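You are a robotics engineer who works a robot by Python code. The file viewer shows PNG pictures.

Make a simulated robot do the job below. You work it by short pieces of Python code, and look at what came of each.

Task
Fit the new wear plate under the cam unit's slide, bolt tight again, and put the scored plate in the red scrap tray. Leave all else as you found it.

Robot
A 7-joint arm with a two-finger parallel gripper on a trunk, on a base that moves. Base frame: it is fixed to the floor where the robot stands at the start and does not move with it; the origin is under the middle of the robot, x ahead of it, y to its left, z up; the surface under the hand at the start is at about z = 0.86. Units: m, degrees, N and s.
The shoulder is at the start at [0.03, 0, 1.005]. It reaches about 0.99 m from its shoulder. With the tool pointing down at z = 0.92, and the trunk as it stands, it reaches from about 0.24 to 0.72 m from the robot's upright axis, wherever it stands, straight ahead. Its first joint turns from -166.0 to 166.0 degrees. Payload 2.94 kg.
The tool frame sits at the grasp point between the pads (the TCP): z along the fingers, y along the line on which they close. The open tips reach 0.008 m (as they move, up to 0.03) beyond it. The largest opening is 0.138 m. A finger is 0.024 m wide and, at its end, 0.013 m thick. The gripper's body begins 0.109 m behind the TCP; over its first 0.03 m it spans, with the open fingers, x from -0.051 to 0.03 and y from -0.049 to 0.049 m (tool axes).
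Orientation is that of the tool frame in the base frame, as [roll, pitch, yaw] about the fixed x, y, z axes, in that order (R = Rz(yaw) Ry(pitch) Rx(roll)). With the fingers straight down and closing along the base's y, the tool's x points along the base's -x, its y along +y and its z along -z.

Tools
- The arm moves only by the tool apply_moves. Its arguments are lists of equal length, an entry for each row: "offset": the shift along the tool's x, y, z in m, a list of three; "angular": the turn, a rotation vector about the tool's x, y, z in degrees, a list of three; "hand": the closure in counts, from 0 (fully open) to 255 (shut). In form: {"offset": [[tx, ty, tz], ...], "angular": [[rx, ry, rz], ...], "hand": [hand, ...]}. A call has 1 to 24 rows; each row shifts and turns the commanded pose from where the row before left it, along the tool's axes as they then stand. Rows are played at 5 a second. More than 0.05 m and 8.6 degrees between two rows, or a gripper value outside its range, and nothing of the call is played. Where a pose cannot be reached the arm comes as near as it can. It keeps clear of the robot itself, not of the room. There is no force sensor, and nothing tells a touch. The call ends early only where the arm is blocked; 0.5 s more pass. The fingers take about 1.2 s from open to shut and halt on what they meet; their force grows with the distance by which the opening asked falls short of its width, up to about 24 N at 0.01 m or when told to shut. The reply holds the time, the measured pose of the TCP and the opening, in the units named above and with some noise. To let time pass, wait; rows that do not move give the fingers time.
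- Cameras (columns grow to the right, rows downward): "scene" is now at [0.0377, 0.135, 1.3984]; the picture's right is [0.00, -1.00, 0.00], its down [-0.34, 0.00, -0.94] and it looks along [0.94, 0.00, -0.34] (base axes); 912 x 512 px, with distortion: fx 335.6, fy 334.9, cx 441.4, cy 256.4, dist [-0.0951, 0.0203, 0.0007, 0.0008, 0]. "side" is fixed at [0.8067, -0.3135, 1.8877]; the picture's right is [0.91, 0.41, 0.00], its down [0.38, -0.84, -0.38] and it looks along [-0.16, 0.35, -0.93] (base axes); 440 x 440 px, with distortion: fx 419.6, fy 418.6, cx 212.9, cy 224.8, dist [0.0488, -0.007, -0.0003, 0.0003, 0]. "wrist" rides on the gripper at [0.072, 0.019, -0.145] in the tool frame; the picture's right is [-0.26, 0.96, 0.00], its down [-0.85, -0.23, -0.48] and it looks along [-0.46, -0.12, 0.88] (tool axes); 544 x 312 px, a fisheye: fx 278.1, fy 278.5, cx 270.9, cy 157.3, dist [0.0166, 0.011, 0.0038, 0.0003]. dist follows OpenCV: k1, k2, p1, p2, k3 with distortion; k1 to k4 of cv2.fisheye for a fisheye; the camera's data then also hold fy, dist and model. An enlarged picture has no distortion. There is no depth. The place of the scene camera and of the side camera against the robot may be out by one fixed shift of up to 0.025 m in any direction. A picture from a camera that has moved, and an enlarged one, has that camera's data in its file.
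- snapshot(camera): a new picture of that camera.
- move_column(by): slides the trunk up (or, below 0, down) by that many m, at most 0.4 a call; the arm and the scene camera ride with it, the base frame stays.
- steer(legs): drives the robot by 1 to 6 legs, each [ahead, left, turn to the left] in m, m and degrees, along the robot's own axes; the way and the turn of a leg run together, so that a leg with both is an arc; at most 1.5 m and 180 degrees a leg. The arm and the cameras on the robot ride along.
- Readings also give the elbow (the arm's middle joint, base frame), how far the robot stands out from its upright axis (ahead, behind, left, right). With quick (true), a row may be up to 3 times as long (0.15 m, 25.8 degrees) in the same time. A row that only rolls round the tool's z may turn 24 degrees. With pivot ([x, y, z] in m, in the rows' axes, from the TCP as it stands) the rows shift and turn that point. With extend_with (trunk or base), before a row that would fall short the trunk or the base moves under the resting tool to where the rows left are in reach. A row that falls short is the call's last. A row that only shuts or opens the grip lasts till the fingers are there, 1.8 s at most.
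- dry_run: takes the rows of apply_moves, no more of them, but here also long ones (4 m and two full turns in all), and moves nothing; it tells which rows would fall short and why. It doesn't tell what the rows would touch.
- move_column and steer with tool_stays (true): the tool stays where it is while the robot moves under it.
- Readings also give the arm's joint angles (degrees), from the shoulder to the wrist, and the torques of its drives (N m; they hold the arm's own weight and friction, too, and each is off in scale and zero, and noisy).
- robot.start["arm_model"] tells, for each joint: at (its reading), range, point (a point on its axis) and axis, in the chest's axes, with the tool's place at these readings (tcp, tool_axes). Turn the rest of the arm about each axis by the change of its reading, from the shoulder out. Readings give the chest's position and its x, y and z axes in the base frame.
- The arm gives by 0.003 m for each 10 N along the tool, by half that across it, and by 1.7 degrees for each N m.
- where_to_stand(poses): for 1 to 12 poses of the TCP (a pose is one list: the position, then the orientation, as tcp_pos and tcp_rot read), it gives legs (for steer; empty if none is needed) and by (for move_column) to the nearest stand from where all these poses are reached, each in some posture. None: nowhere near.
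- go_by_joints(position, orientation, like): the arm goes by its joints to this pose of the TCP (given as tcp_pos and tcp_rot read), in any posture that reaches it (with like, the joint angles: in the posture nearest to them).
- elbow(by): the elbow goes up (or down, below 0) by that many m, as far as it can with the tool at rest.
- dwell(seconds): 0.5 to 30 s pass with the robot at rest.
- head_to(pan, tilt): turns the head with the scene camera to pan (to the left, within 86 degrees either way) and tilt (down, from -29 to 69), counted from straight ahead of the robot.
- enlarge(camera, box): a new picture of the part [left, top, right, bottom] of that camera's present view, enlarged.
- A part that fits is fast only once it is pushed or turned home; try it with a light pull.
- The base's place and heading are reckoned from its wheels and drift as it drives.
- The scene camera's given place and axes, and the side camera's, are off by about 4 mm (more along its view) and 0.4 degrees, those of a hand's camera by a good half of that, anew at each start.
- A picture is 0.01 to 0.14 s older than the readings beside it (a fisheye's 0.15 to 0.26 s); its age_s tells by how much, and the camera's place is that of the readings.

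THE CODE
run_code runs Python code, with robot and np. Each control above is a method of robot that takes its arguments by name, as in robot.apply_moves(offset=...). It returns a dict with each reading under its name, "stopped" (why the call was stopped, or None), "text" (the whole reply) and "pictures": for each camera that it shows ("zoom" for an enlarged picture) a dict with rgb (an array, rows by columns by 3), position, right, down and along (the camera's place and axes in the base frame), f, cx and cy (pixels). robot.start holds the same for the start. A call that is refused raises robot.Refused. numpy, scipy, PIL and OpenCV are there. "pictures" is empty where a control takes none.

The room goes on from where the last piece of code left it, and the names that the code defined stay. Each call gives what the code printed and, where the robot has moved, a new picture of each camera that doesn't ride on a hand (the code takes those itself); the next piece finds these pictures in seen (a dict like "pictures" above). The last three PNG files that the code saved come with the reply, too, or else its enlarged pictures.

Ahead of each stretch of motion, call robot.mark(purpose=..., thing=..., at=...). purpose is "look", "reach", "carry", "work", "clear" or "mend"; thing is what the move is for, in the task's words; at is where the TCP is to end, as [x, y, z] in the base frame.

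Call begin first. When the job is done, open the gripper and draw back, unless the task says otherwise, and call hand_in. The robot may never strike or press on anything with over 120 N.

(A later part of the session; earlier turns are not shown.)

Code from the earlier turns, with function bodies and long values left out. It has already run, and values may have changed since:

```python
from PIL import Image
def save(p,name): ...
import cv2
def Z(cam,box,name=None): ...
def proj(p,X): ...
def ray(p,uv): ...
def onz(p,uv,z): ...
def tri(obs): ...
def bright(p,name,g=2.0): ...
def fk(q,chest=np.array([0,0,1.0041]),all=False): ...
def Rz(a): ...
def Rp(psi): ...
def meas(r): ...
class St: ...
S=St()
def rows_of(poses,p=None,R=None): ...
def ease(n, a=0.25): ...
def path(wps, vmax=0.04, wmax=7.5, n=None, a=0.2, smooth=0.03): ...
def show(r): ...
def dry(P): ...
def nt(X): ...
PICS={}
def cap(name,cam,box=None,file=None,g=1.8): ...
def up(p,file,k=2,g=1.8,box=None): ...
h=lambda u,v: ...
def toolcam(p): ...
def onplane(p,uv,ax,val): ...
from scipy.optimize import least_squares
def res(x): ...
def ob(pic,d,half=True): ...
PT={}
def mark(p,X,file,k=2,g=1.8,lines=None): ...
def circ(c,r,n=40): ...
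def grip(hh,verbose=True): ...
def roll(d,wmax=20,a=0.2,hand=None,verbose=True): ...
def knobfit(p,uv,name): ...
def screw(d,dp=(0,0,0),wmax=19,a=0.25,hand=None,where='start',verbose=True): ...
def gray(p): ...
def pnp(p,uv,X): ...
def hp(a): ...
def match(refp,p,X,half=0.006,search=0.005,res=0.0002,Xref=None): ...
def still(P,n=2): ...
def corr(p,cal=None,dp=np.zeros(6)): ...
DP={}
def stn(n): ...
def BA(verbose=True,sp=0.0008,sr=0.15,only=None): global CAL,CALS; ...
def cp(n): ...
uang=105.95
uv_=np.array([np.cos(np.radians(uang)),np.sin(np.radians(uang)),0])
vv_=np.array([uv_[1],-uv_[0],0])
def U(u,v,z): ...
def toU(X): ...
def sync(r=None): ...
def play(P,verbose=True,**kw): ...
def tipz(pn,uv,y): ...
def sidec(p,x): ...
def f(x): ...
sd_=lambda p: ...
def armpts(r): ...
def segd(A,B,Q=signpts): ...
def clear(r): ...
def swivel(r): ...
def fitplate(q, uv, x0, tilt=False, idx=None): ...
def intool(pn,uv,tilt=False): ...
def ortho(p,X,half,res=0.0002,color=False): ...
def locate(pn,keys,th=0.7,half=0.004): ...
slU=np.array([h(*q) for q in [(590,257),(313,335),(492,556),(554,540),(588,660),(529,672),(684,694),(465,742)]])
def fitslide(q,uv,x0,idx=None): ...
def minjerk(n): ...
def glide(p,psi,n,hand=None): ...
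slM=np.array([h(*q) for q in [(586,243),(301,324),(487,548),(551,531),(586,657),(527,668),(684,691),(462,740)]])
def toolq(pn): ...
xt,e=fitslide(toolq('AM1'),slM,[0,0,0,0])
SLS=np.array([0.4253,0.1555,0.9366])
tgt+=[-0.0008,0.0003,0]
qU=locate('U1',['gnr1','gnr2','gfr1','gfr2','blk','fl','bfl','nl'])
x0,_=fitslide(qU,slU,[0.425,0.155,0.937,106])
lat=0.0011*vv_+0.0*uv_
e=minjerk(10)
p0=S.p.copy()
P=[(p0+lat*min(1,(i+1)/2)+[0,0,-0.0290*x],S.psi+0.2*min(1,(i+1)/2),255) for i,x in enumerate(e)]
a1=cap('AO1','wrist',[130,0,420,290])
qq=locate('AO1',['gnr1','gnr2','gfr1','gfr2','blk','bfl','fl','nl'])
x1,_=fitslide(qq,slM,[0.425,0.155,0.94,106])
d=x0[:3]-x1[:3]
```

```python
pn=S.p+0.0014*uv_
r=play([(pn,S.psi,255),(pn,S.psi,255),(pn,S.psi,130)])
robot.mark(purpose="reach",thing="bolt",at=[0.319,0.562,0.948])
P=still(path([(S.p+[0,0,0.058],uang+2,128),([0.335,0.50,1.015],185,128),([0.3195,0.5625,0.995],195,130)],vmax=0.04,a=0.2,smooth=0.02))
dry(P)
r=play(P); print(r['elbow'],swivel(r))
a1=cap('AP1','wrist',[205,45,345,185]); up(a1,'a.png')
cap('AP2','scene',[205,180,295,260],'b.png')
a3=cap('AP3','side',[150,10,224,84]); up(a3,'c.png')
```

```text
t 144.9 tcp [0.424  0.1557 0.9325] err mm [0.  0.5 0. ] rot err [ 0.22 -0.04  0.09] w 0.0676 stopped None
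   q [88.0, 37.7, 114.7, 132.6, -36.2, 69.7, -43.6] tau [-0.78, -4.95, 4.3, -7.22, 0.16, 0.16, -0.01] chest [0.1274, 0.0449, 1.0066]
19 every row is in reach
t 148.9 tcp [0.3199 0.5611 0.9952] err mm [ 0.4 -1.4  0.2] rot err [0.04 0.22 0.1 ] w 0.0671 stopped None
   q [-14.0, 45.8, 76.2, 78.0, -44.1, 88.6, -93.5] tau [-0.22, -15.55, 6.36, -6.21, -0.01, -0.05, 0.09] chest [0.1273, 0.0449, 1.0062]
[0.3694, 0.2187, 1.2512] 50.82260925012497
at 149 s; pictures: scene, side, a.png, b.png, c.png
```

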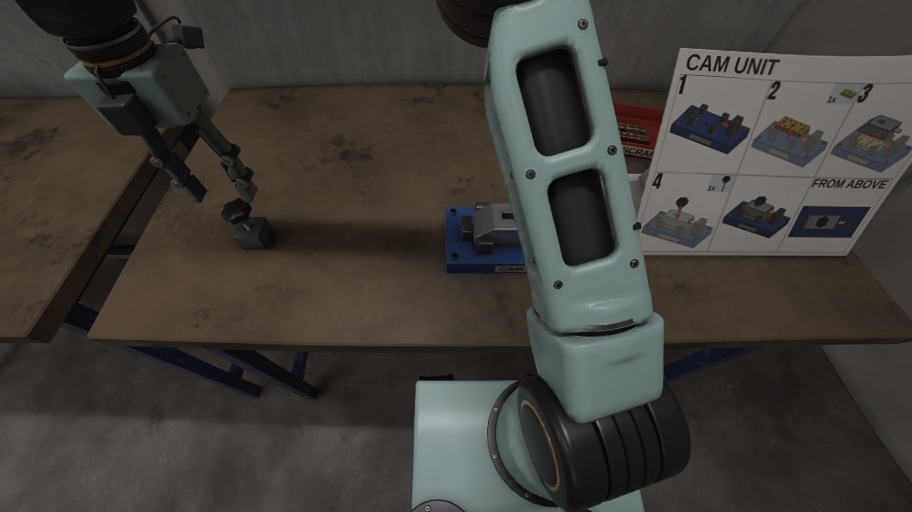

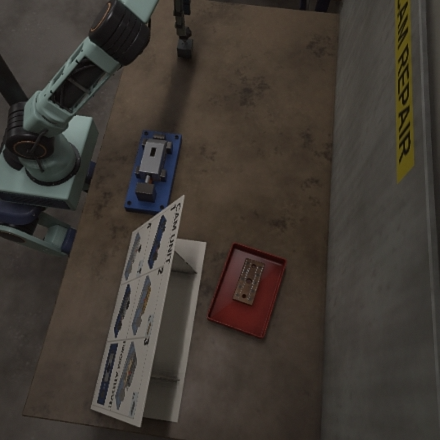

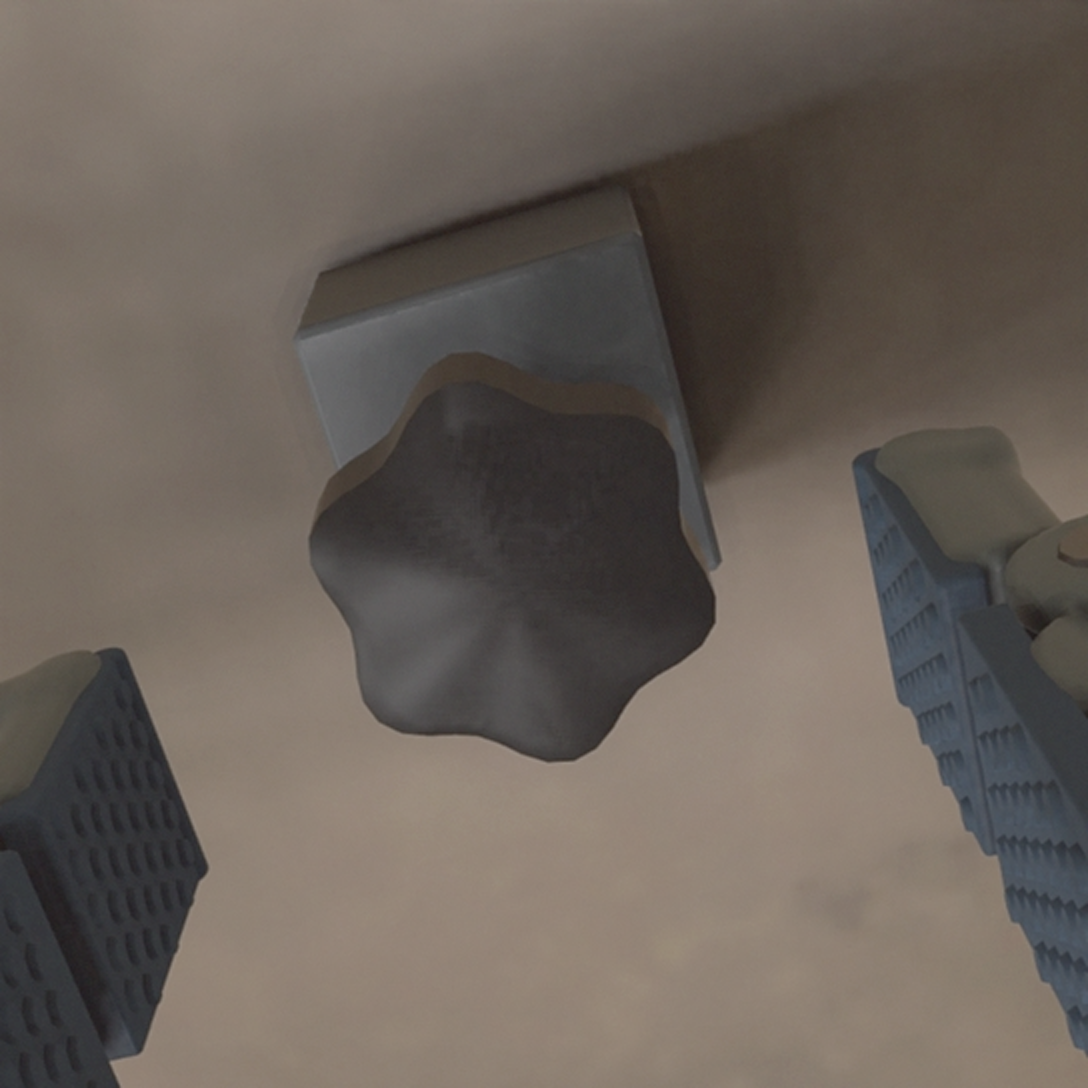

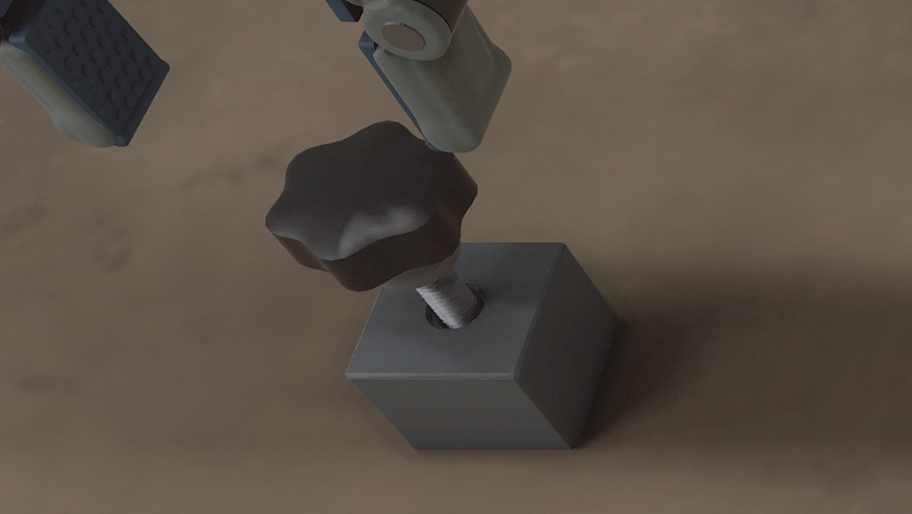

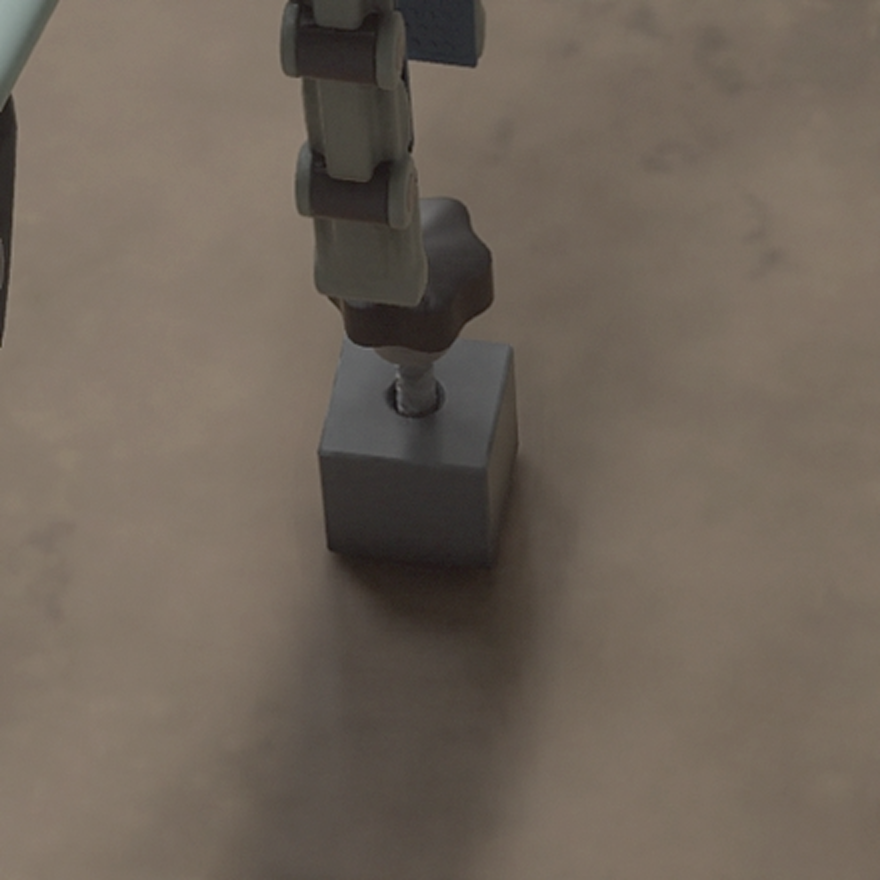

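```python
def fitknob(q,uv,x0,R=0.0215):
    def f(x):
        P_=onz(q,uv,x[2]); return np.linalg.norm(P_[:,:2]-x[:2],axis=1)-R
    o=least_squares(f,x0,x_scale=0.001); return o.x,np.round(o.fun*1000,2)
kP=np.array([h(*q) for q in [(310,548),(465,381),(664,433),(716,608),(566,762),(382,724)]])
kR=np.array([h(*q) for q in [(250,697),(447,500),(695,560),(761,780),(572,962),(342,912)]])
print('held',fitknob(toolq('R1'),kR,[0,0,-0.006]))
xk,e=fitknob(toolq('AP1'),kP,[0,0,-0.05]); print('now',xk,e)
print('tri',tri([(cp('AP1'),h(515,580)),(cp('AP2'),(363,189))]), a1['tp']+Rz(195)@xk)
```

```text
held (array([-0.003 ,  0.0009, -0.0048]), array([ 0.05, -0.1 ,  0.18, -0.19,  0.14, -0.08]))
now [-0.0007 -0.0004 -0.053 ] [-0.08 -0.05  0.16 -0.14  0.01  0.09]
tri (array([0.3203, 0.5616, 0.9416]), [0.00019615086176055305, 0.00019615086176056576]) [0.3205 0.5617 0.9422]
at 149 s; pictures: none, as the robot has not moved
```

```python
def knobline(c,psi0=0,R=0.0215):
    return circ(c,R,60)
def over(pn,q,lines,k=1):
    im=np.clip(255*(np.asarray(PICS[pn]['rgb'])/255.)**(1/1.8*1.2)*1.3,0,255).astype('uint8')
    im=np.ascontiguousarray(cv2.resize(im,None,fx=k,fy=k,interpolation=cv2.INTER_CUBIC))
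    for L,col in lines: cv2.polylines(im,[np.round(((proj(q,L)+.5)*k-.5)*16).astype(np.int32)],False,col,1,cv2.LINE_AA,4)
    return im
Image.fromarray(over('R1',toolq('R1'),[(circ([-0.003,0.0009,-0.0048],0.0215),(255,255,0)),(circ([0,0,-0.0075],0.0215),(0,255,0))],2)).save('a.png')
Image.fromarray(over('M1',toolq('M1'),[(circ([-0.003,0.0009,-0.0048],0.0215),(255,255,0)),(circ([0,0,-0.0075],0.0215),(0,255,0))],4)[700:1500,700:1500]).save('b.png')
print(PT['knob'],PICS['D0']['tp']+DP['D'][:3],PICS['M1']['tp']+DP['M'][:3])
```

```text
[0.425  0.1553 0.9632] [0.424  0.1532 0.9698] [0.4244 0.1549 0.974 ]
at 149 s; pictures: a.png, b.png
```

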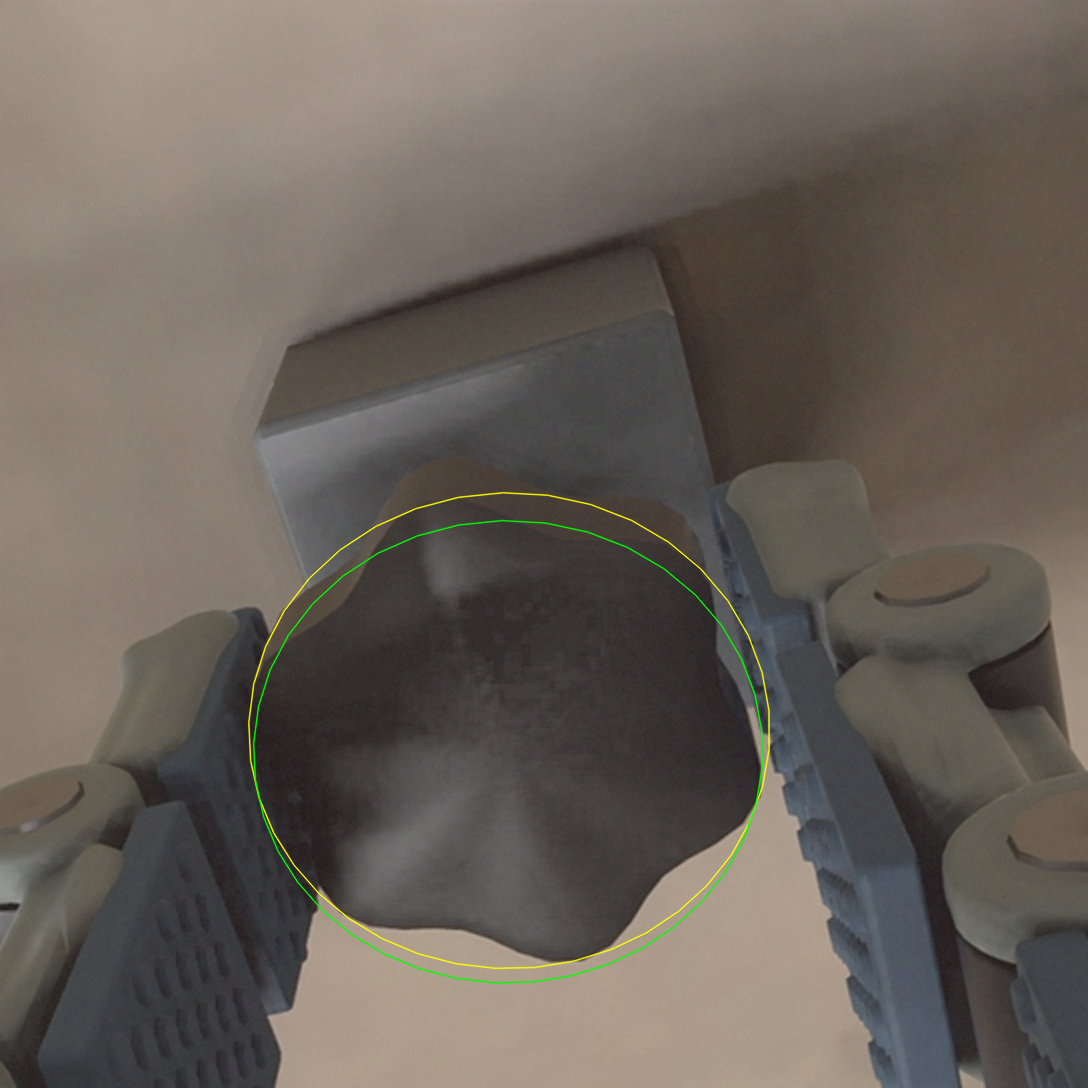

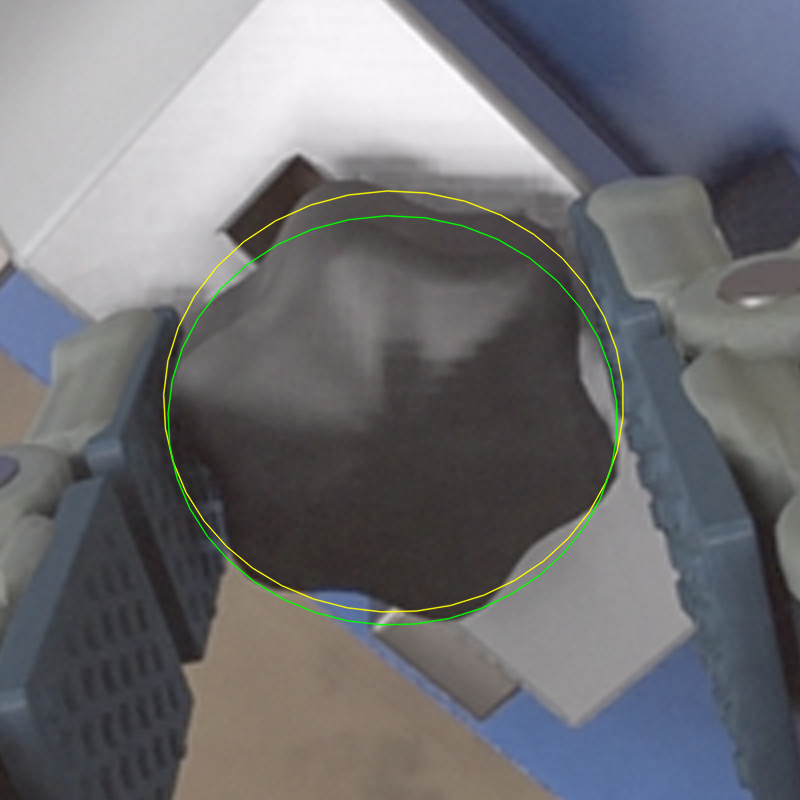

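```python
dxy=Rz(195)@np.array([-0.0005,-0.0004,0])
r=play(path([(S.p+dxy+[0,0,-0.0465],195,148)],vmax=0.014,a=0.3))
r=grip(255)
a1=cap('AQ1','wrist',[205,45,345,185]); up(a1,'a.png')
assert 0.040<r['width']<0.046
robot.mark(purpose="carry",thing="bolt, into the cam unit",at=[0.425,0.155,0.976])
P=still(path([(S.p+[0,0,0.062],195,255),([0.345,0.47,1.04],207,255),([0.41,0.21,1.05],248,255),([0.4248,0.155,1.038],255,255)],vmax=0.035,a=0.2,smooth=0.02))
dry(P)
r=play(P); print(r['elbow'],swivel(r),clear(r))
a1=cap('AR1','wrist',[130,0,410,280]); up(a1,'b.png')
a2=cap('AR2','scene',[485,160,565,230],'c.png')
```

```text
t 150.5 tcp [0.32   0.5637 0.9482] err mm [ 0.1  0.7 -0.3] rot err [0.04 0.22 0.1 ] w 0.0579 stopped None
   q [-13.8, 47.9, 73.8, 83.0, -45.8, 82.9, -91.7] tau [-0.2, -16.26, 6.74, -5.97, 0.04, 0.05, 0.04] chest [0.1273, 0.0449, 1.0062]
t 151.6 tcp [0.32   0.5637 0.9483] err mm [ 0.1  0.7 -0.2] rot err [0.04 0.22 0.1 ] w 0.0425 stopped None
   q [-13.8, 47.9, 73.8, 83.0, -45.8, 82.9, -91.7] tau [-0.37, -15.75, 6.7, -6.18, 0.05, 0.02, 0.06] chest [0.1273, 0.0449, 1.0062]
20 every row is in reach
t 155.7 tcp [0.4233 0.1529 1.0386] err mm [-1.5 -2.1  0.6] rot err [ 0.04 -0.22 -0.1 ] w 0.0425 stopped None
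   q [63.0, 67.2, 132.1, 119.5, -47.0, 110.2, -165.6] tau [-0.79, -10.85, 5.99, -5.84, 0.15, 0.05, 0.08] chest [0.1257, 0.0458, 1.0052]
[0.3968, -0.1642, 1.1669] 89.28266013558653 (np.float64(0.235), np.float64(0.219))
at 156 s; pictures: scene, side, a.png, b.png, c.png
```

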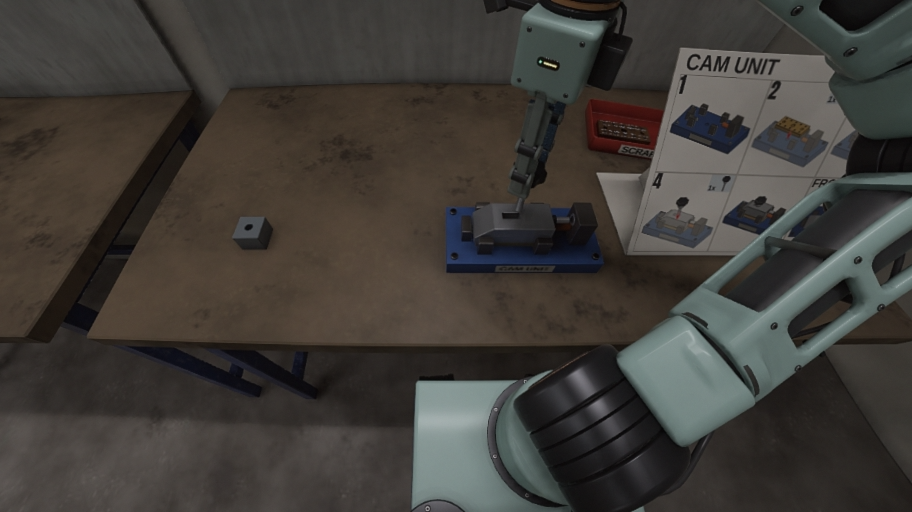

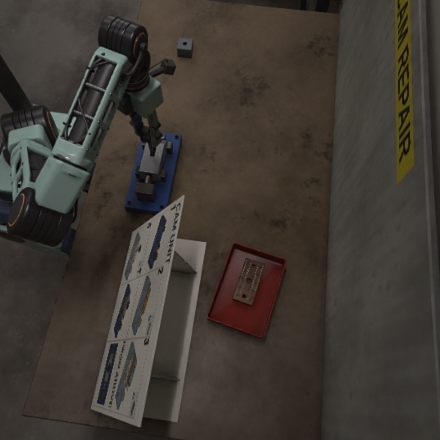

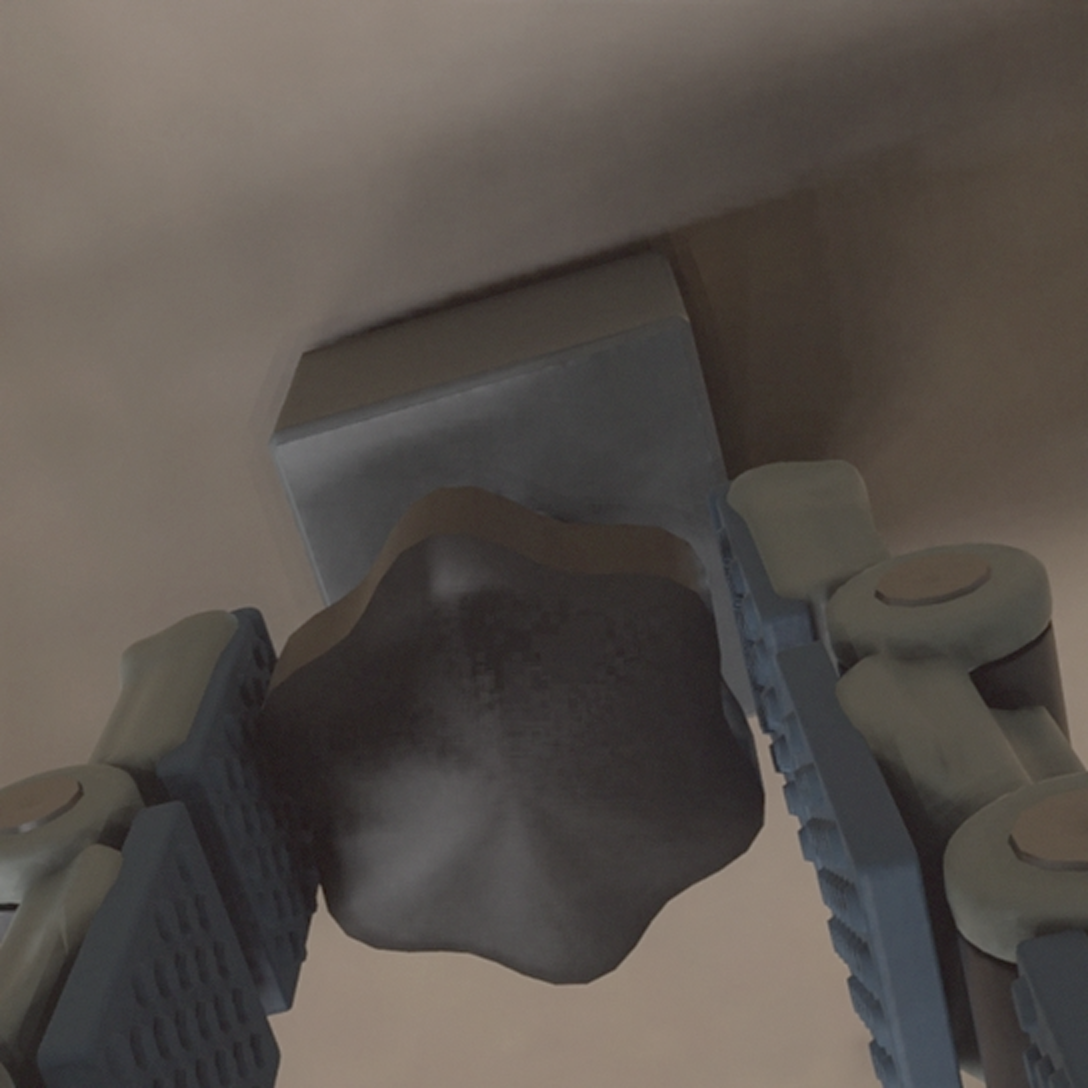

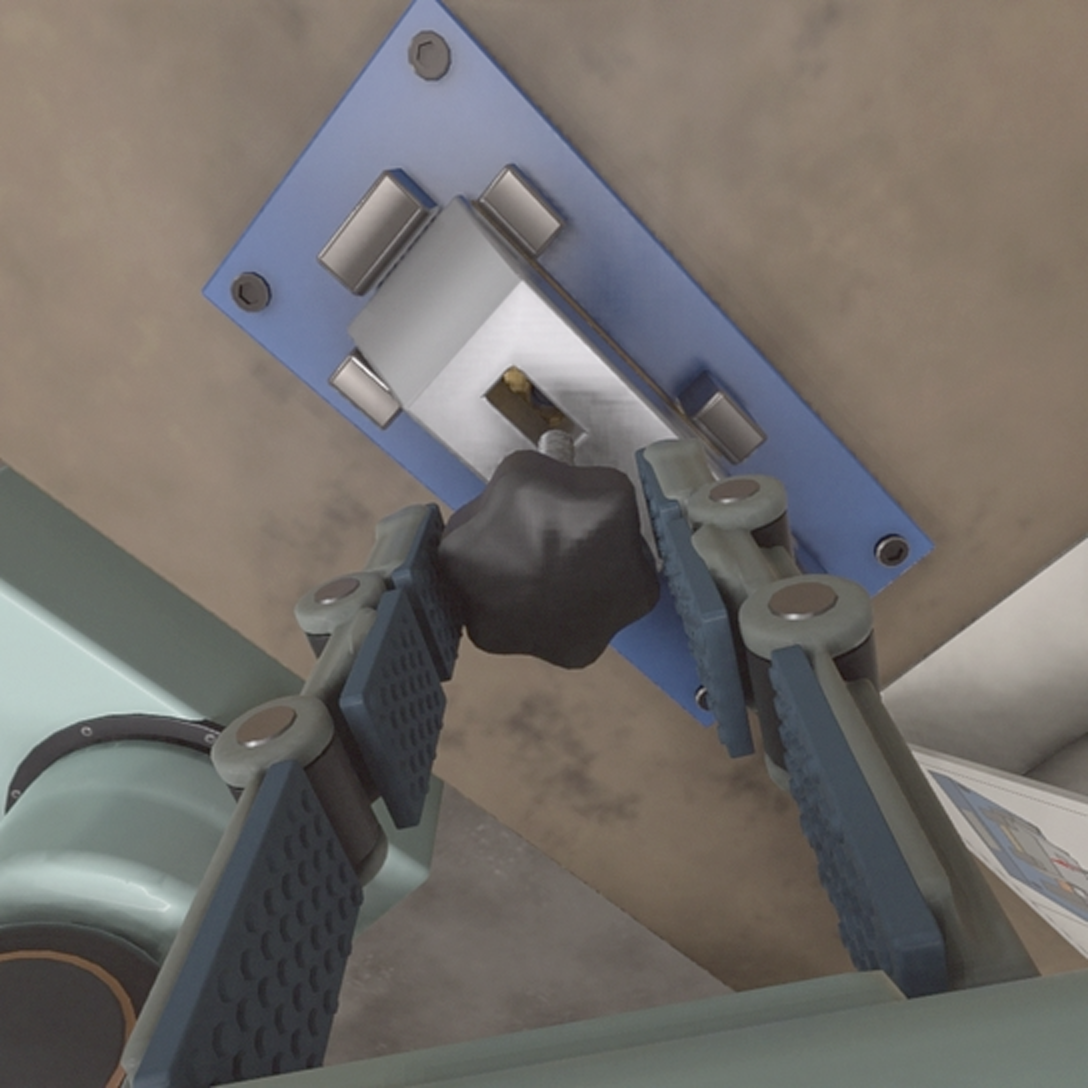

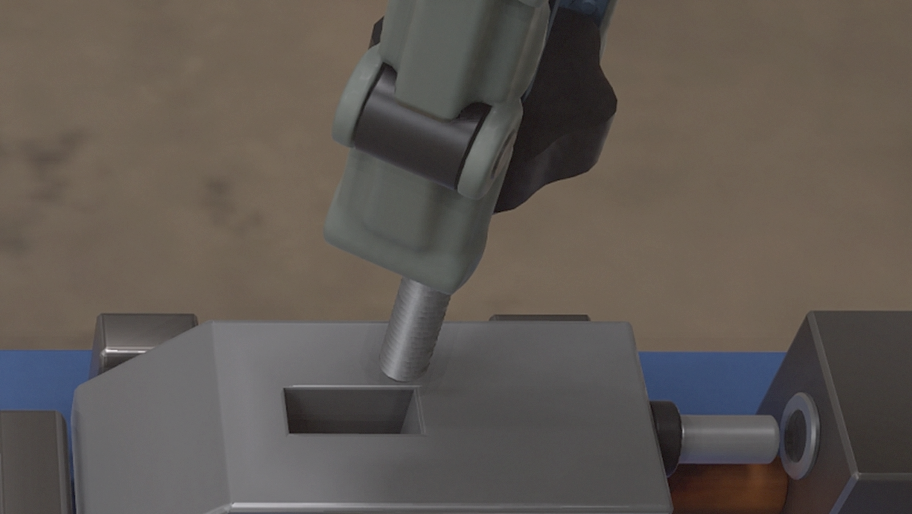

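```python
a3=cap('AR3','wrist',[240,70,310,140]); up(a3,'a.png')
a4=cap('AR4','scene',[435,150,615,282],'b.png')
def pnp2(pn,d,half=True,sp=0.002,sr=0.15):
    p=PICS[pn]; X=np.array([PT[k] for k in d]); uv=np.array([h(*v) if half else v for v in d.values()])
    f=lambda x: np.r_[(proj(corr(p,None,x),X)-uv).ravel()/0.6,x[:3]/sp,x[3:]/np.radians(sr)]
    o=least_squares(f,np.zeros(6),x_scale=0.001); DP[stn(pn)]=o.x; print(pn,np.round(o.fun[:-6]*0.6,1),'dp',np.round(o.x[:3]*1000,1),np.round(np.degrees(o.x[3:]),2))
pnp2('AR1',{'nl':(250,291),'fl':(429,55),'fr':(891,550),'base_nl':(201,292),'base_fr':(935,547)})
```

```text
AR1 [-0.2  0.3  0.   0.2  0.2  0.2  0.  -0.2 -0.  -0.6] dp [-1.  -0.1  0.1] [0.02 0.05 0.11]
at 156 s; pictures: a.png, b.png
```

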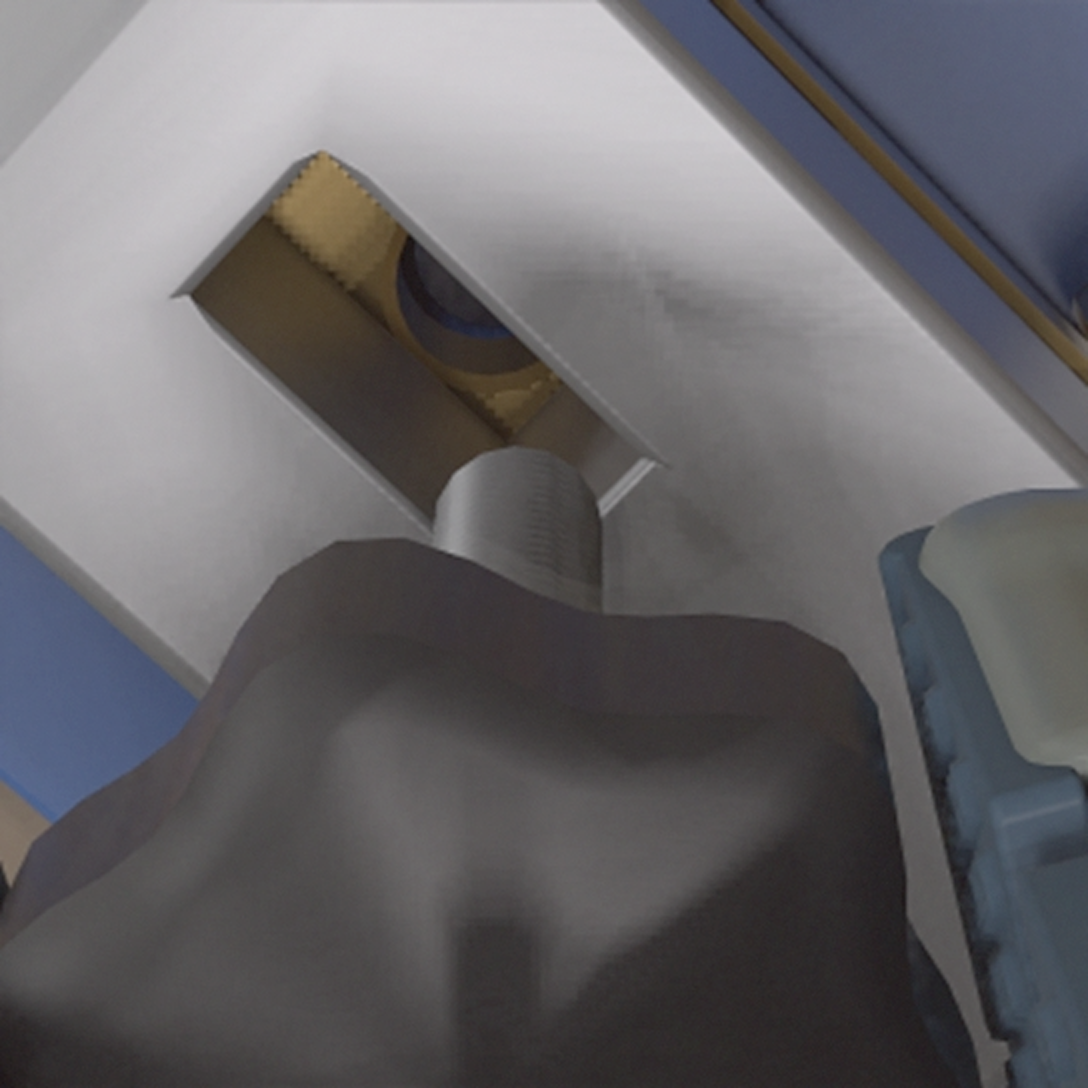

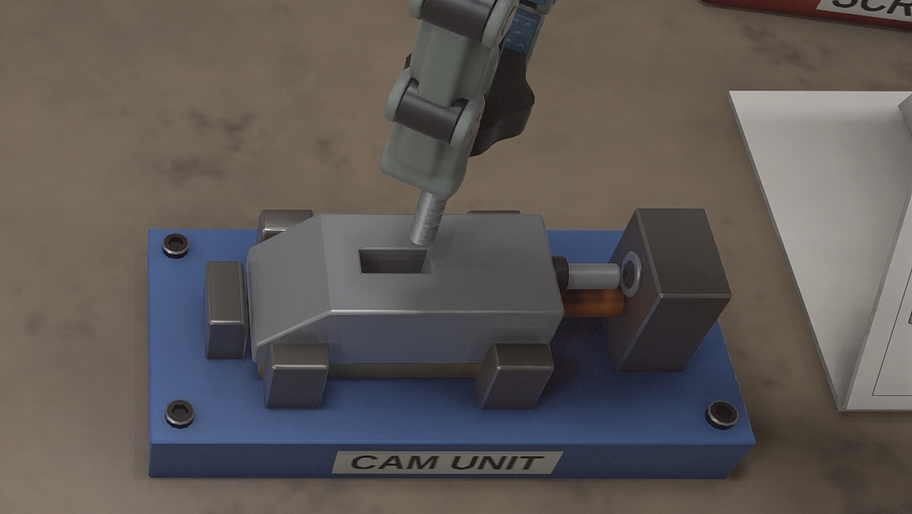

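```python
pnp2('AR4',{'nl':(179,412),'fl':(175,244),'nr':(721,413),'base_nl':(149,443),'base_fl':(148,230),'base_nr':(755,443)},half=False)
Xt,e=tri([(cp('AR3'),h(518,524)),(cp('AR2'),(405,361))]); print('tip',toU(Xt),e,'in tool',a1['tR'].T@(Xt-a1['tp']-DP['AR'][:3]))
for n,x,y in [('slot nose near',(188,295),(289,434)),('slot nose far',(322,151),(284,387)),('slot rear far',(655,461),(417,388))]:
    X,e=tri([(cp('AR3'),h(*x)),(cp('AR2'),y)]); print(n,toU(X),e[0])
print('tcp',toU(a1['tp']+DP['AR'][:3]),'hole',toU(PT['hc']),'knob',toU(PT['knob']))
print('thread hole (scene, bare seat)',toU(onz(cp('AA2'),[(376,296),(203,293),(555,294)],0.890)),toU(onz(cp('AA2'),[(154,440),(248,440),(140,203),(228,203)],0.890)))
```

```text
AR4 [-0.3  0.6 -0.4  0.6  0.1  0.4  1.  -0.4 -0.3 -1.1 -0.2 -0.1] dp [-0.5 -1.1  0. ] [ 0.1  -0.04  0.02]
tip [[-0.0025 -0.0004  0.9518]] [0.00041182562684654537, 0.00041182562684658196] in tool [0.0009 0.0028 0.0869]
slot nose near [[ 0.0188 -0.0072  0.937 ]] 0.0002572463165555637
slot nose far [[0.0187 0.0048 0.9373]] 0.00030585342693895015
slot rear far [[-0.0089  0.0051  0.9366]] 0.00016749722547642696
tcp [[-0.0018 -0.0037  1.0387]] hole [[-0.0005 -0.0005  0.9028]] knob [[-0.0001 -0.0004  0.9632]]
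thread hole (scene, bare seat) [[-0.0005  0.0005  0.89  ]
 [ 0.0391  0.0012  0.89  ]
 [-0.0417  0.0011  0.89  ]] [[ 0.0526 -0.0385  0.89  ]
 [ 0.0319 -0.0385  0.89  ]
 [ 0.0521  0.0272  0.89  ]
 [ 0.0314  0.0272  0.89  ]]
at 156 s; pictures: none, as the robot has not moved
```

```python
lat=0.0021*uv_-0.0002*vv_
p0=S.p.copy()
r=play(still([(p0+lat*a+[0,0,-z],255,255) for a,z in ((0.7,0.002),(1,0.007),(1,0.014),(1,0.020),(1,0.023))],1))
a3=cap('AS3','wrist',[240,70,310,140]); up(a3,'a.png')
a2=cap('AS2','scene',[485,160,565,230],'c.png')
```

```text
t 157.0 tcp [0.4229 0.1562 1.0147] err mm [-1.1 -0.8 -0.3] rot err [ 0.14 -0.25 -0.1 ] w 0.0425 stopped None
   q [63.5, 68.5, 130.0, 122.6, -48.6, 107.7, -165.2] tau [0.11, -10.29, 6.84, -5.4, 0.0, -0.05, 0.1] chest [0.1257, 0.0457, 1.0055]
at 157 s; pictures: scene, side, a.png, c.png
```

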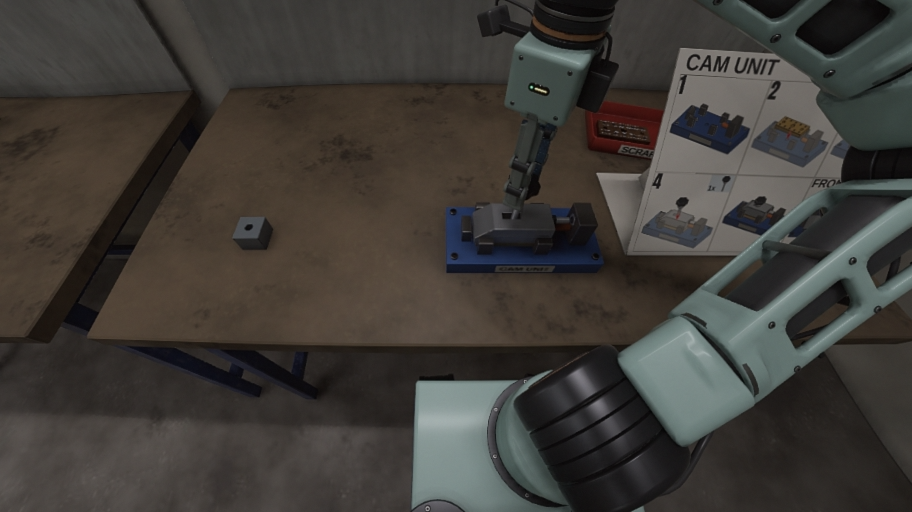

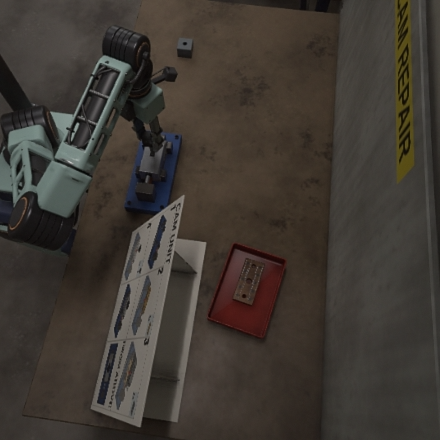

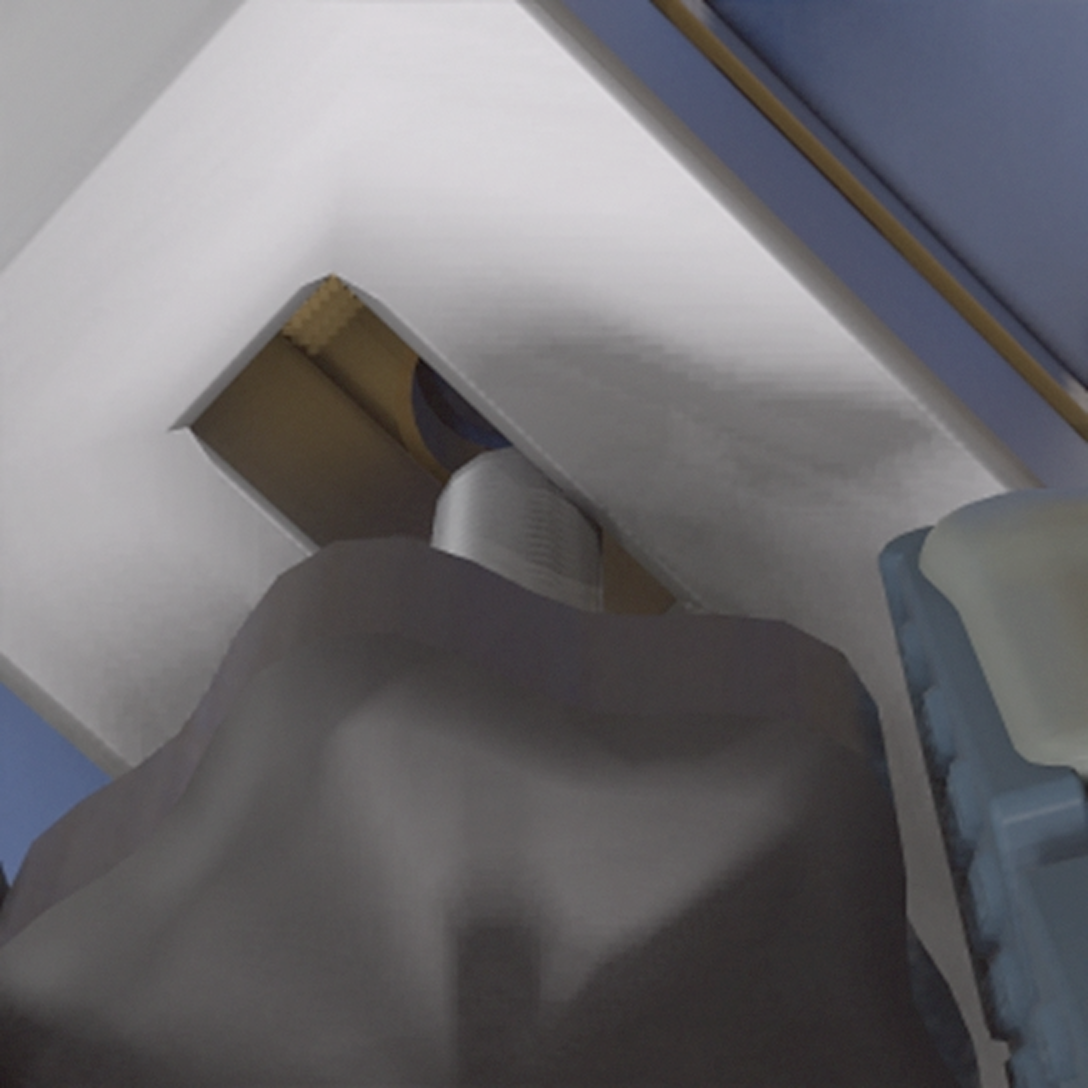

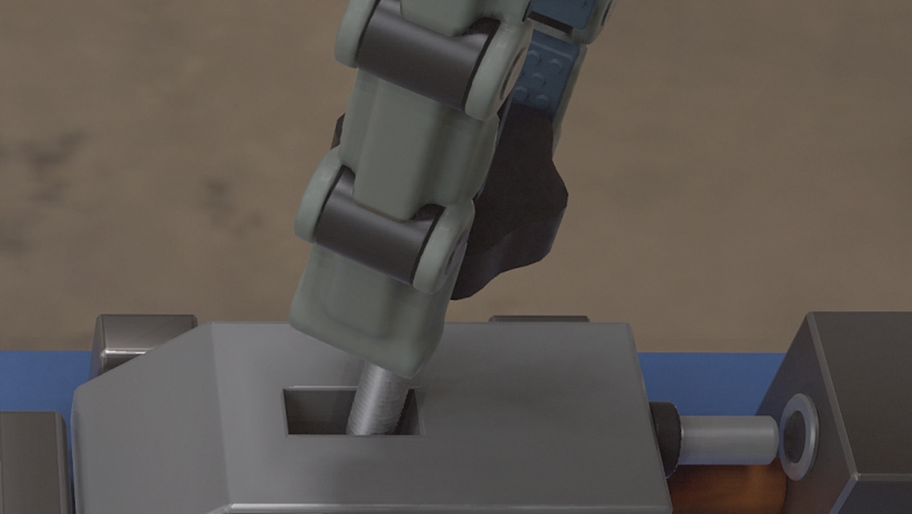

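```python
r=play(still(glide(S.p-0.0007*uv_+0.0002*vv_+[0,0,-0.0415],255,8),1))
a1=cap('AT1','wrist',[130,0,410,280]); up(a1,'b.png')
a2=cap('AT2','scene',[455,150,585,262],'c.png')
```

```text
t 158.9 tcp [0.4247 0.1552 0.9754] err mm [ 0.3 -1.1  1.9] rot err [ 0.11 -0.34 -0.2 ] w 0.0425 stopped None
   q [64.0, 71.6, 126.4, 127.7, -52.5, 104.5, -164.3] tau [-0.94, -9.9, 5.44, -3.8, 1.03, -0.22, 0.02] chest [0.1259, 0.0456, 1.0056]
at 159 s; pictures: scene, side, b.png, c.png
```

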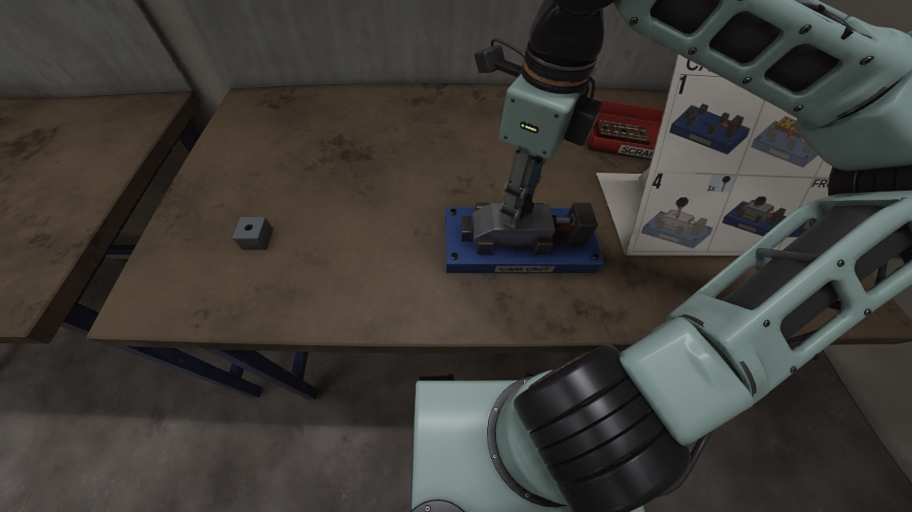

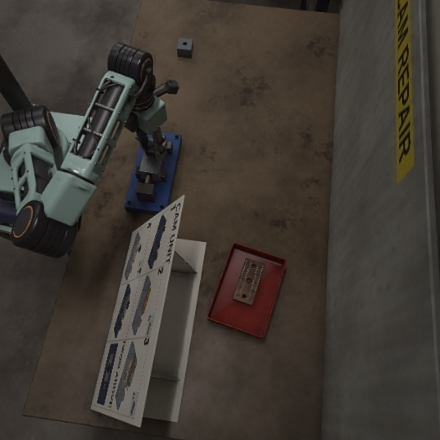

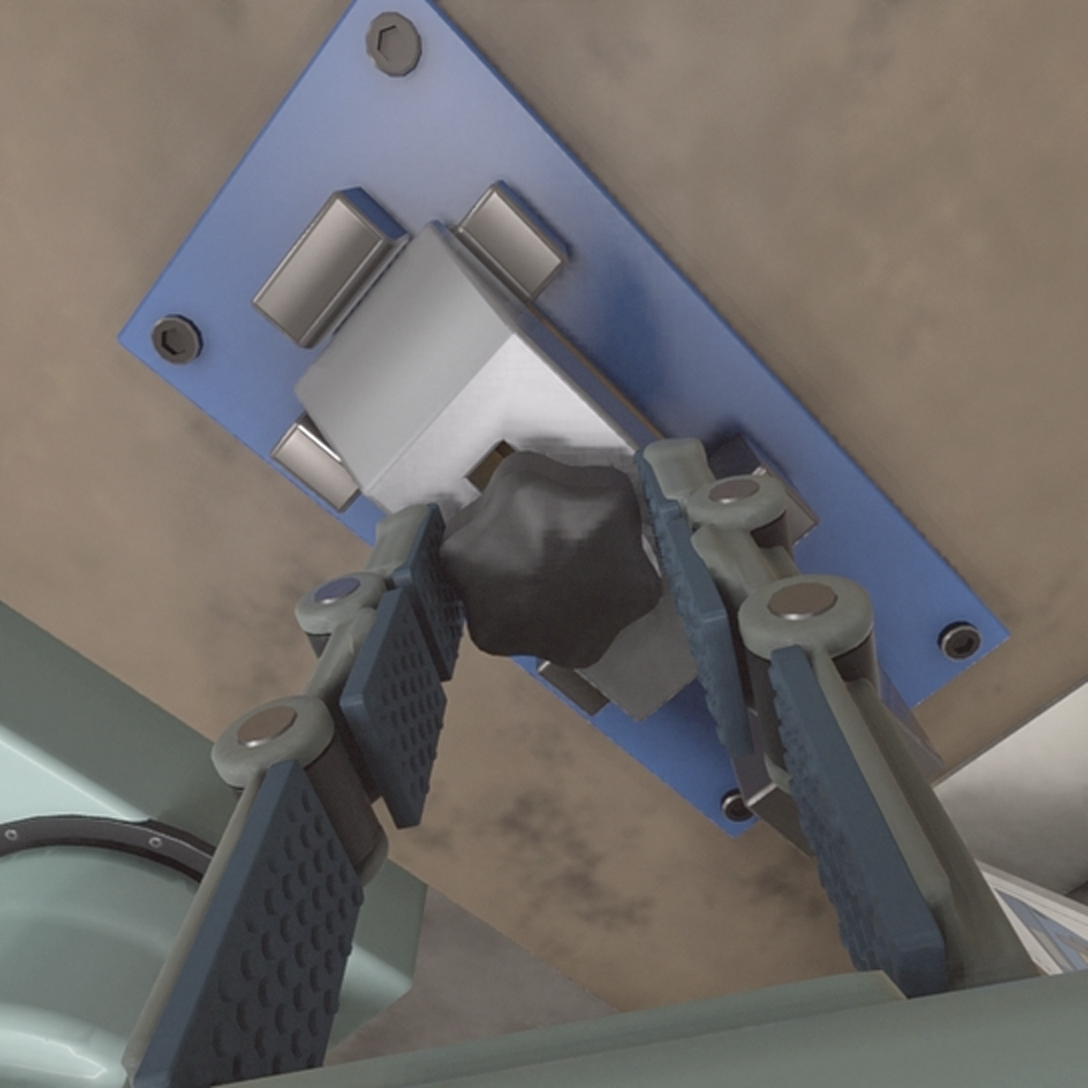

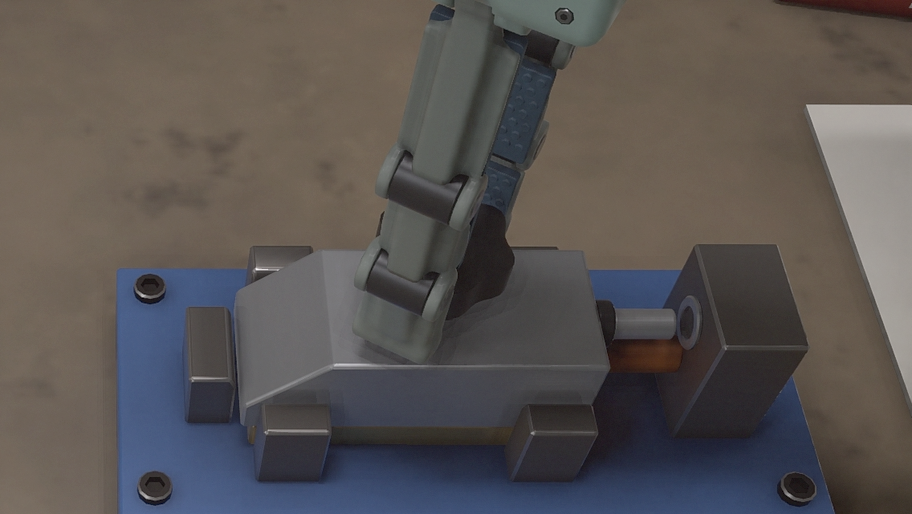

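```python
robot.mark(purpose="work",thing="screw the bolt tight",at=[0.425,0.155,0.969])
r=screw(-360,dp=(0.0005,-0.0008,-0.0018),wmax=20,a=0.25); print(r['elbow'])
a1=cap('AU1','wrist',[130,0,410,280]); up(a1,'b.png')
a2=cap('AU2','scene',[455,150,585,262],'c.png')
```

```text
t 164.0 tcp [0.4257 0.1564 0.9742] err mm [0.8 0.9 2.5] rot err [ 0.39 -0.1   0.2 ] w 0.0425 stopped None
   q [117.0, 20.4, 132.6, 127.7, -15.9, 66.9, 144.4] tau [0.09, 0.3, 2.12, -5.29, 0.38, 0.94, 0.05] chest [0.1259, 0.0457, 1.0053]
[0.1603, -0.052, 1.3501]
at 164 s; pictures: scene, side, b.png, c.png
```

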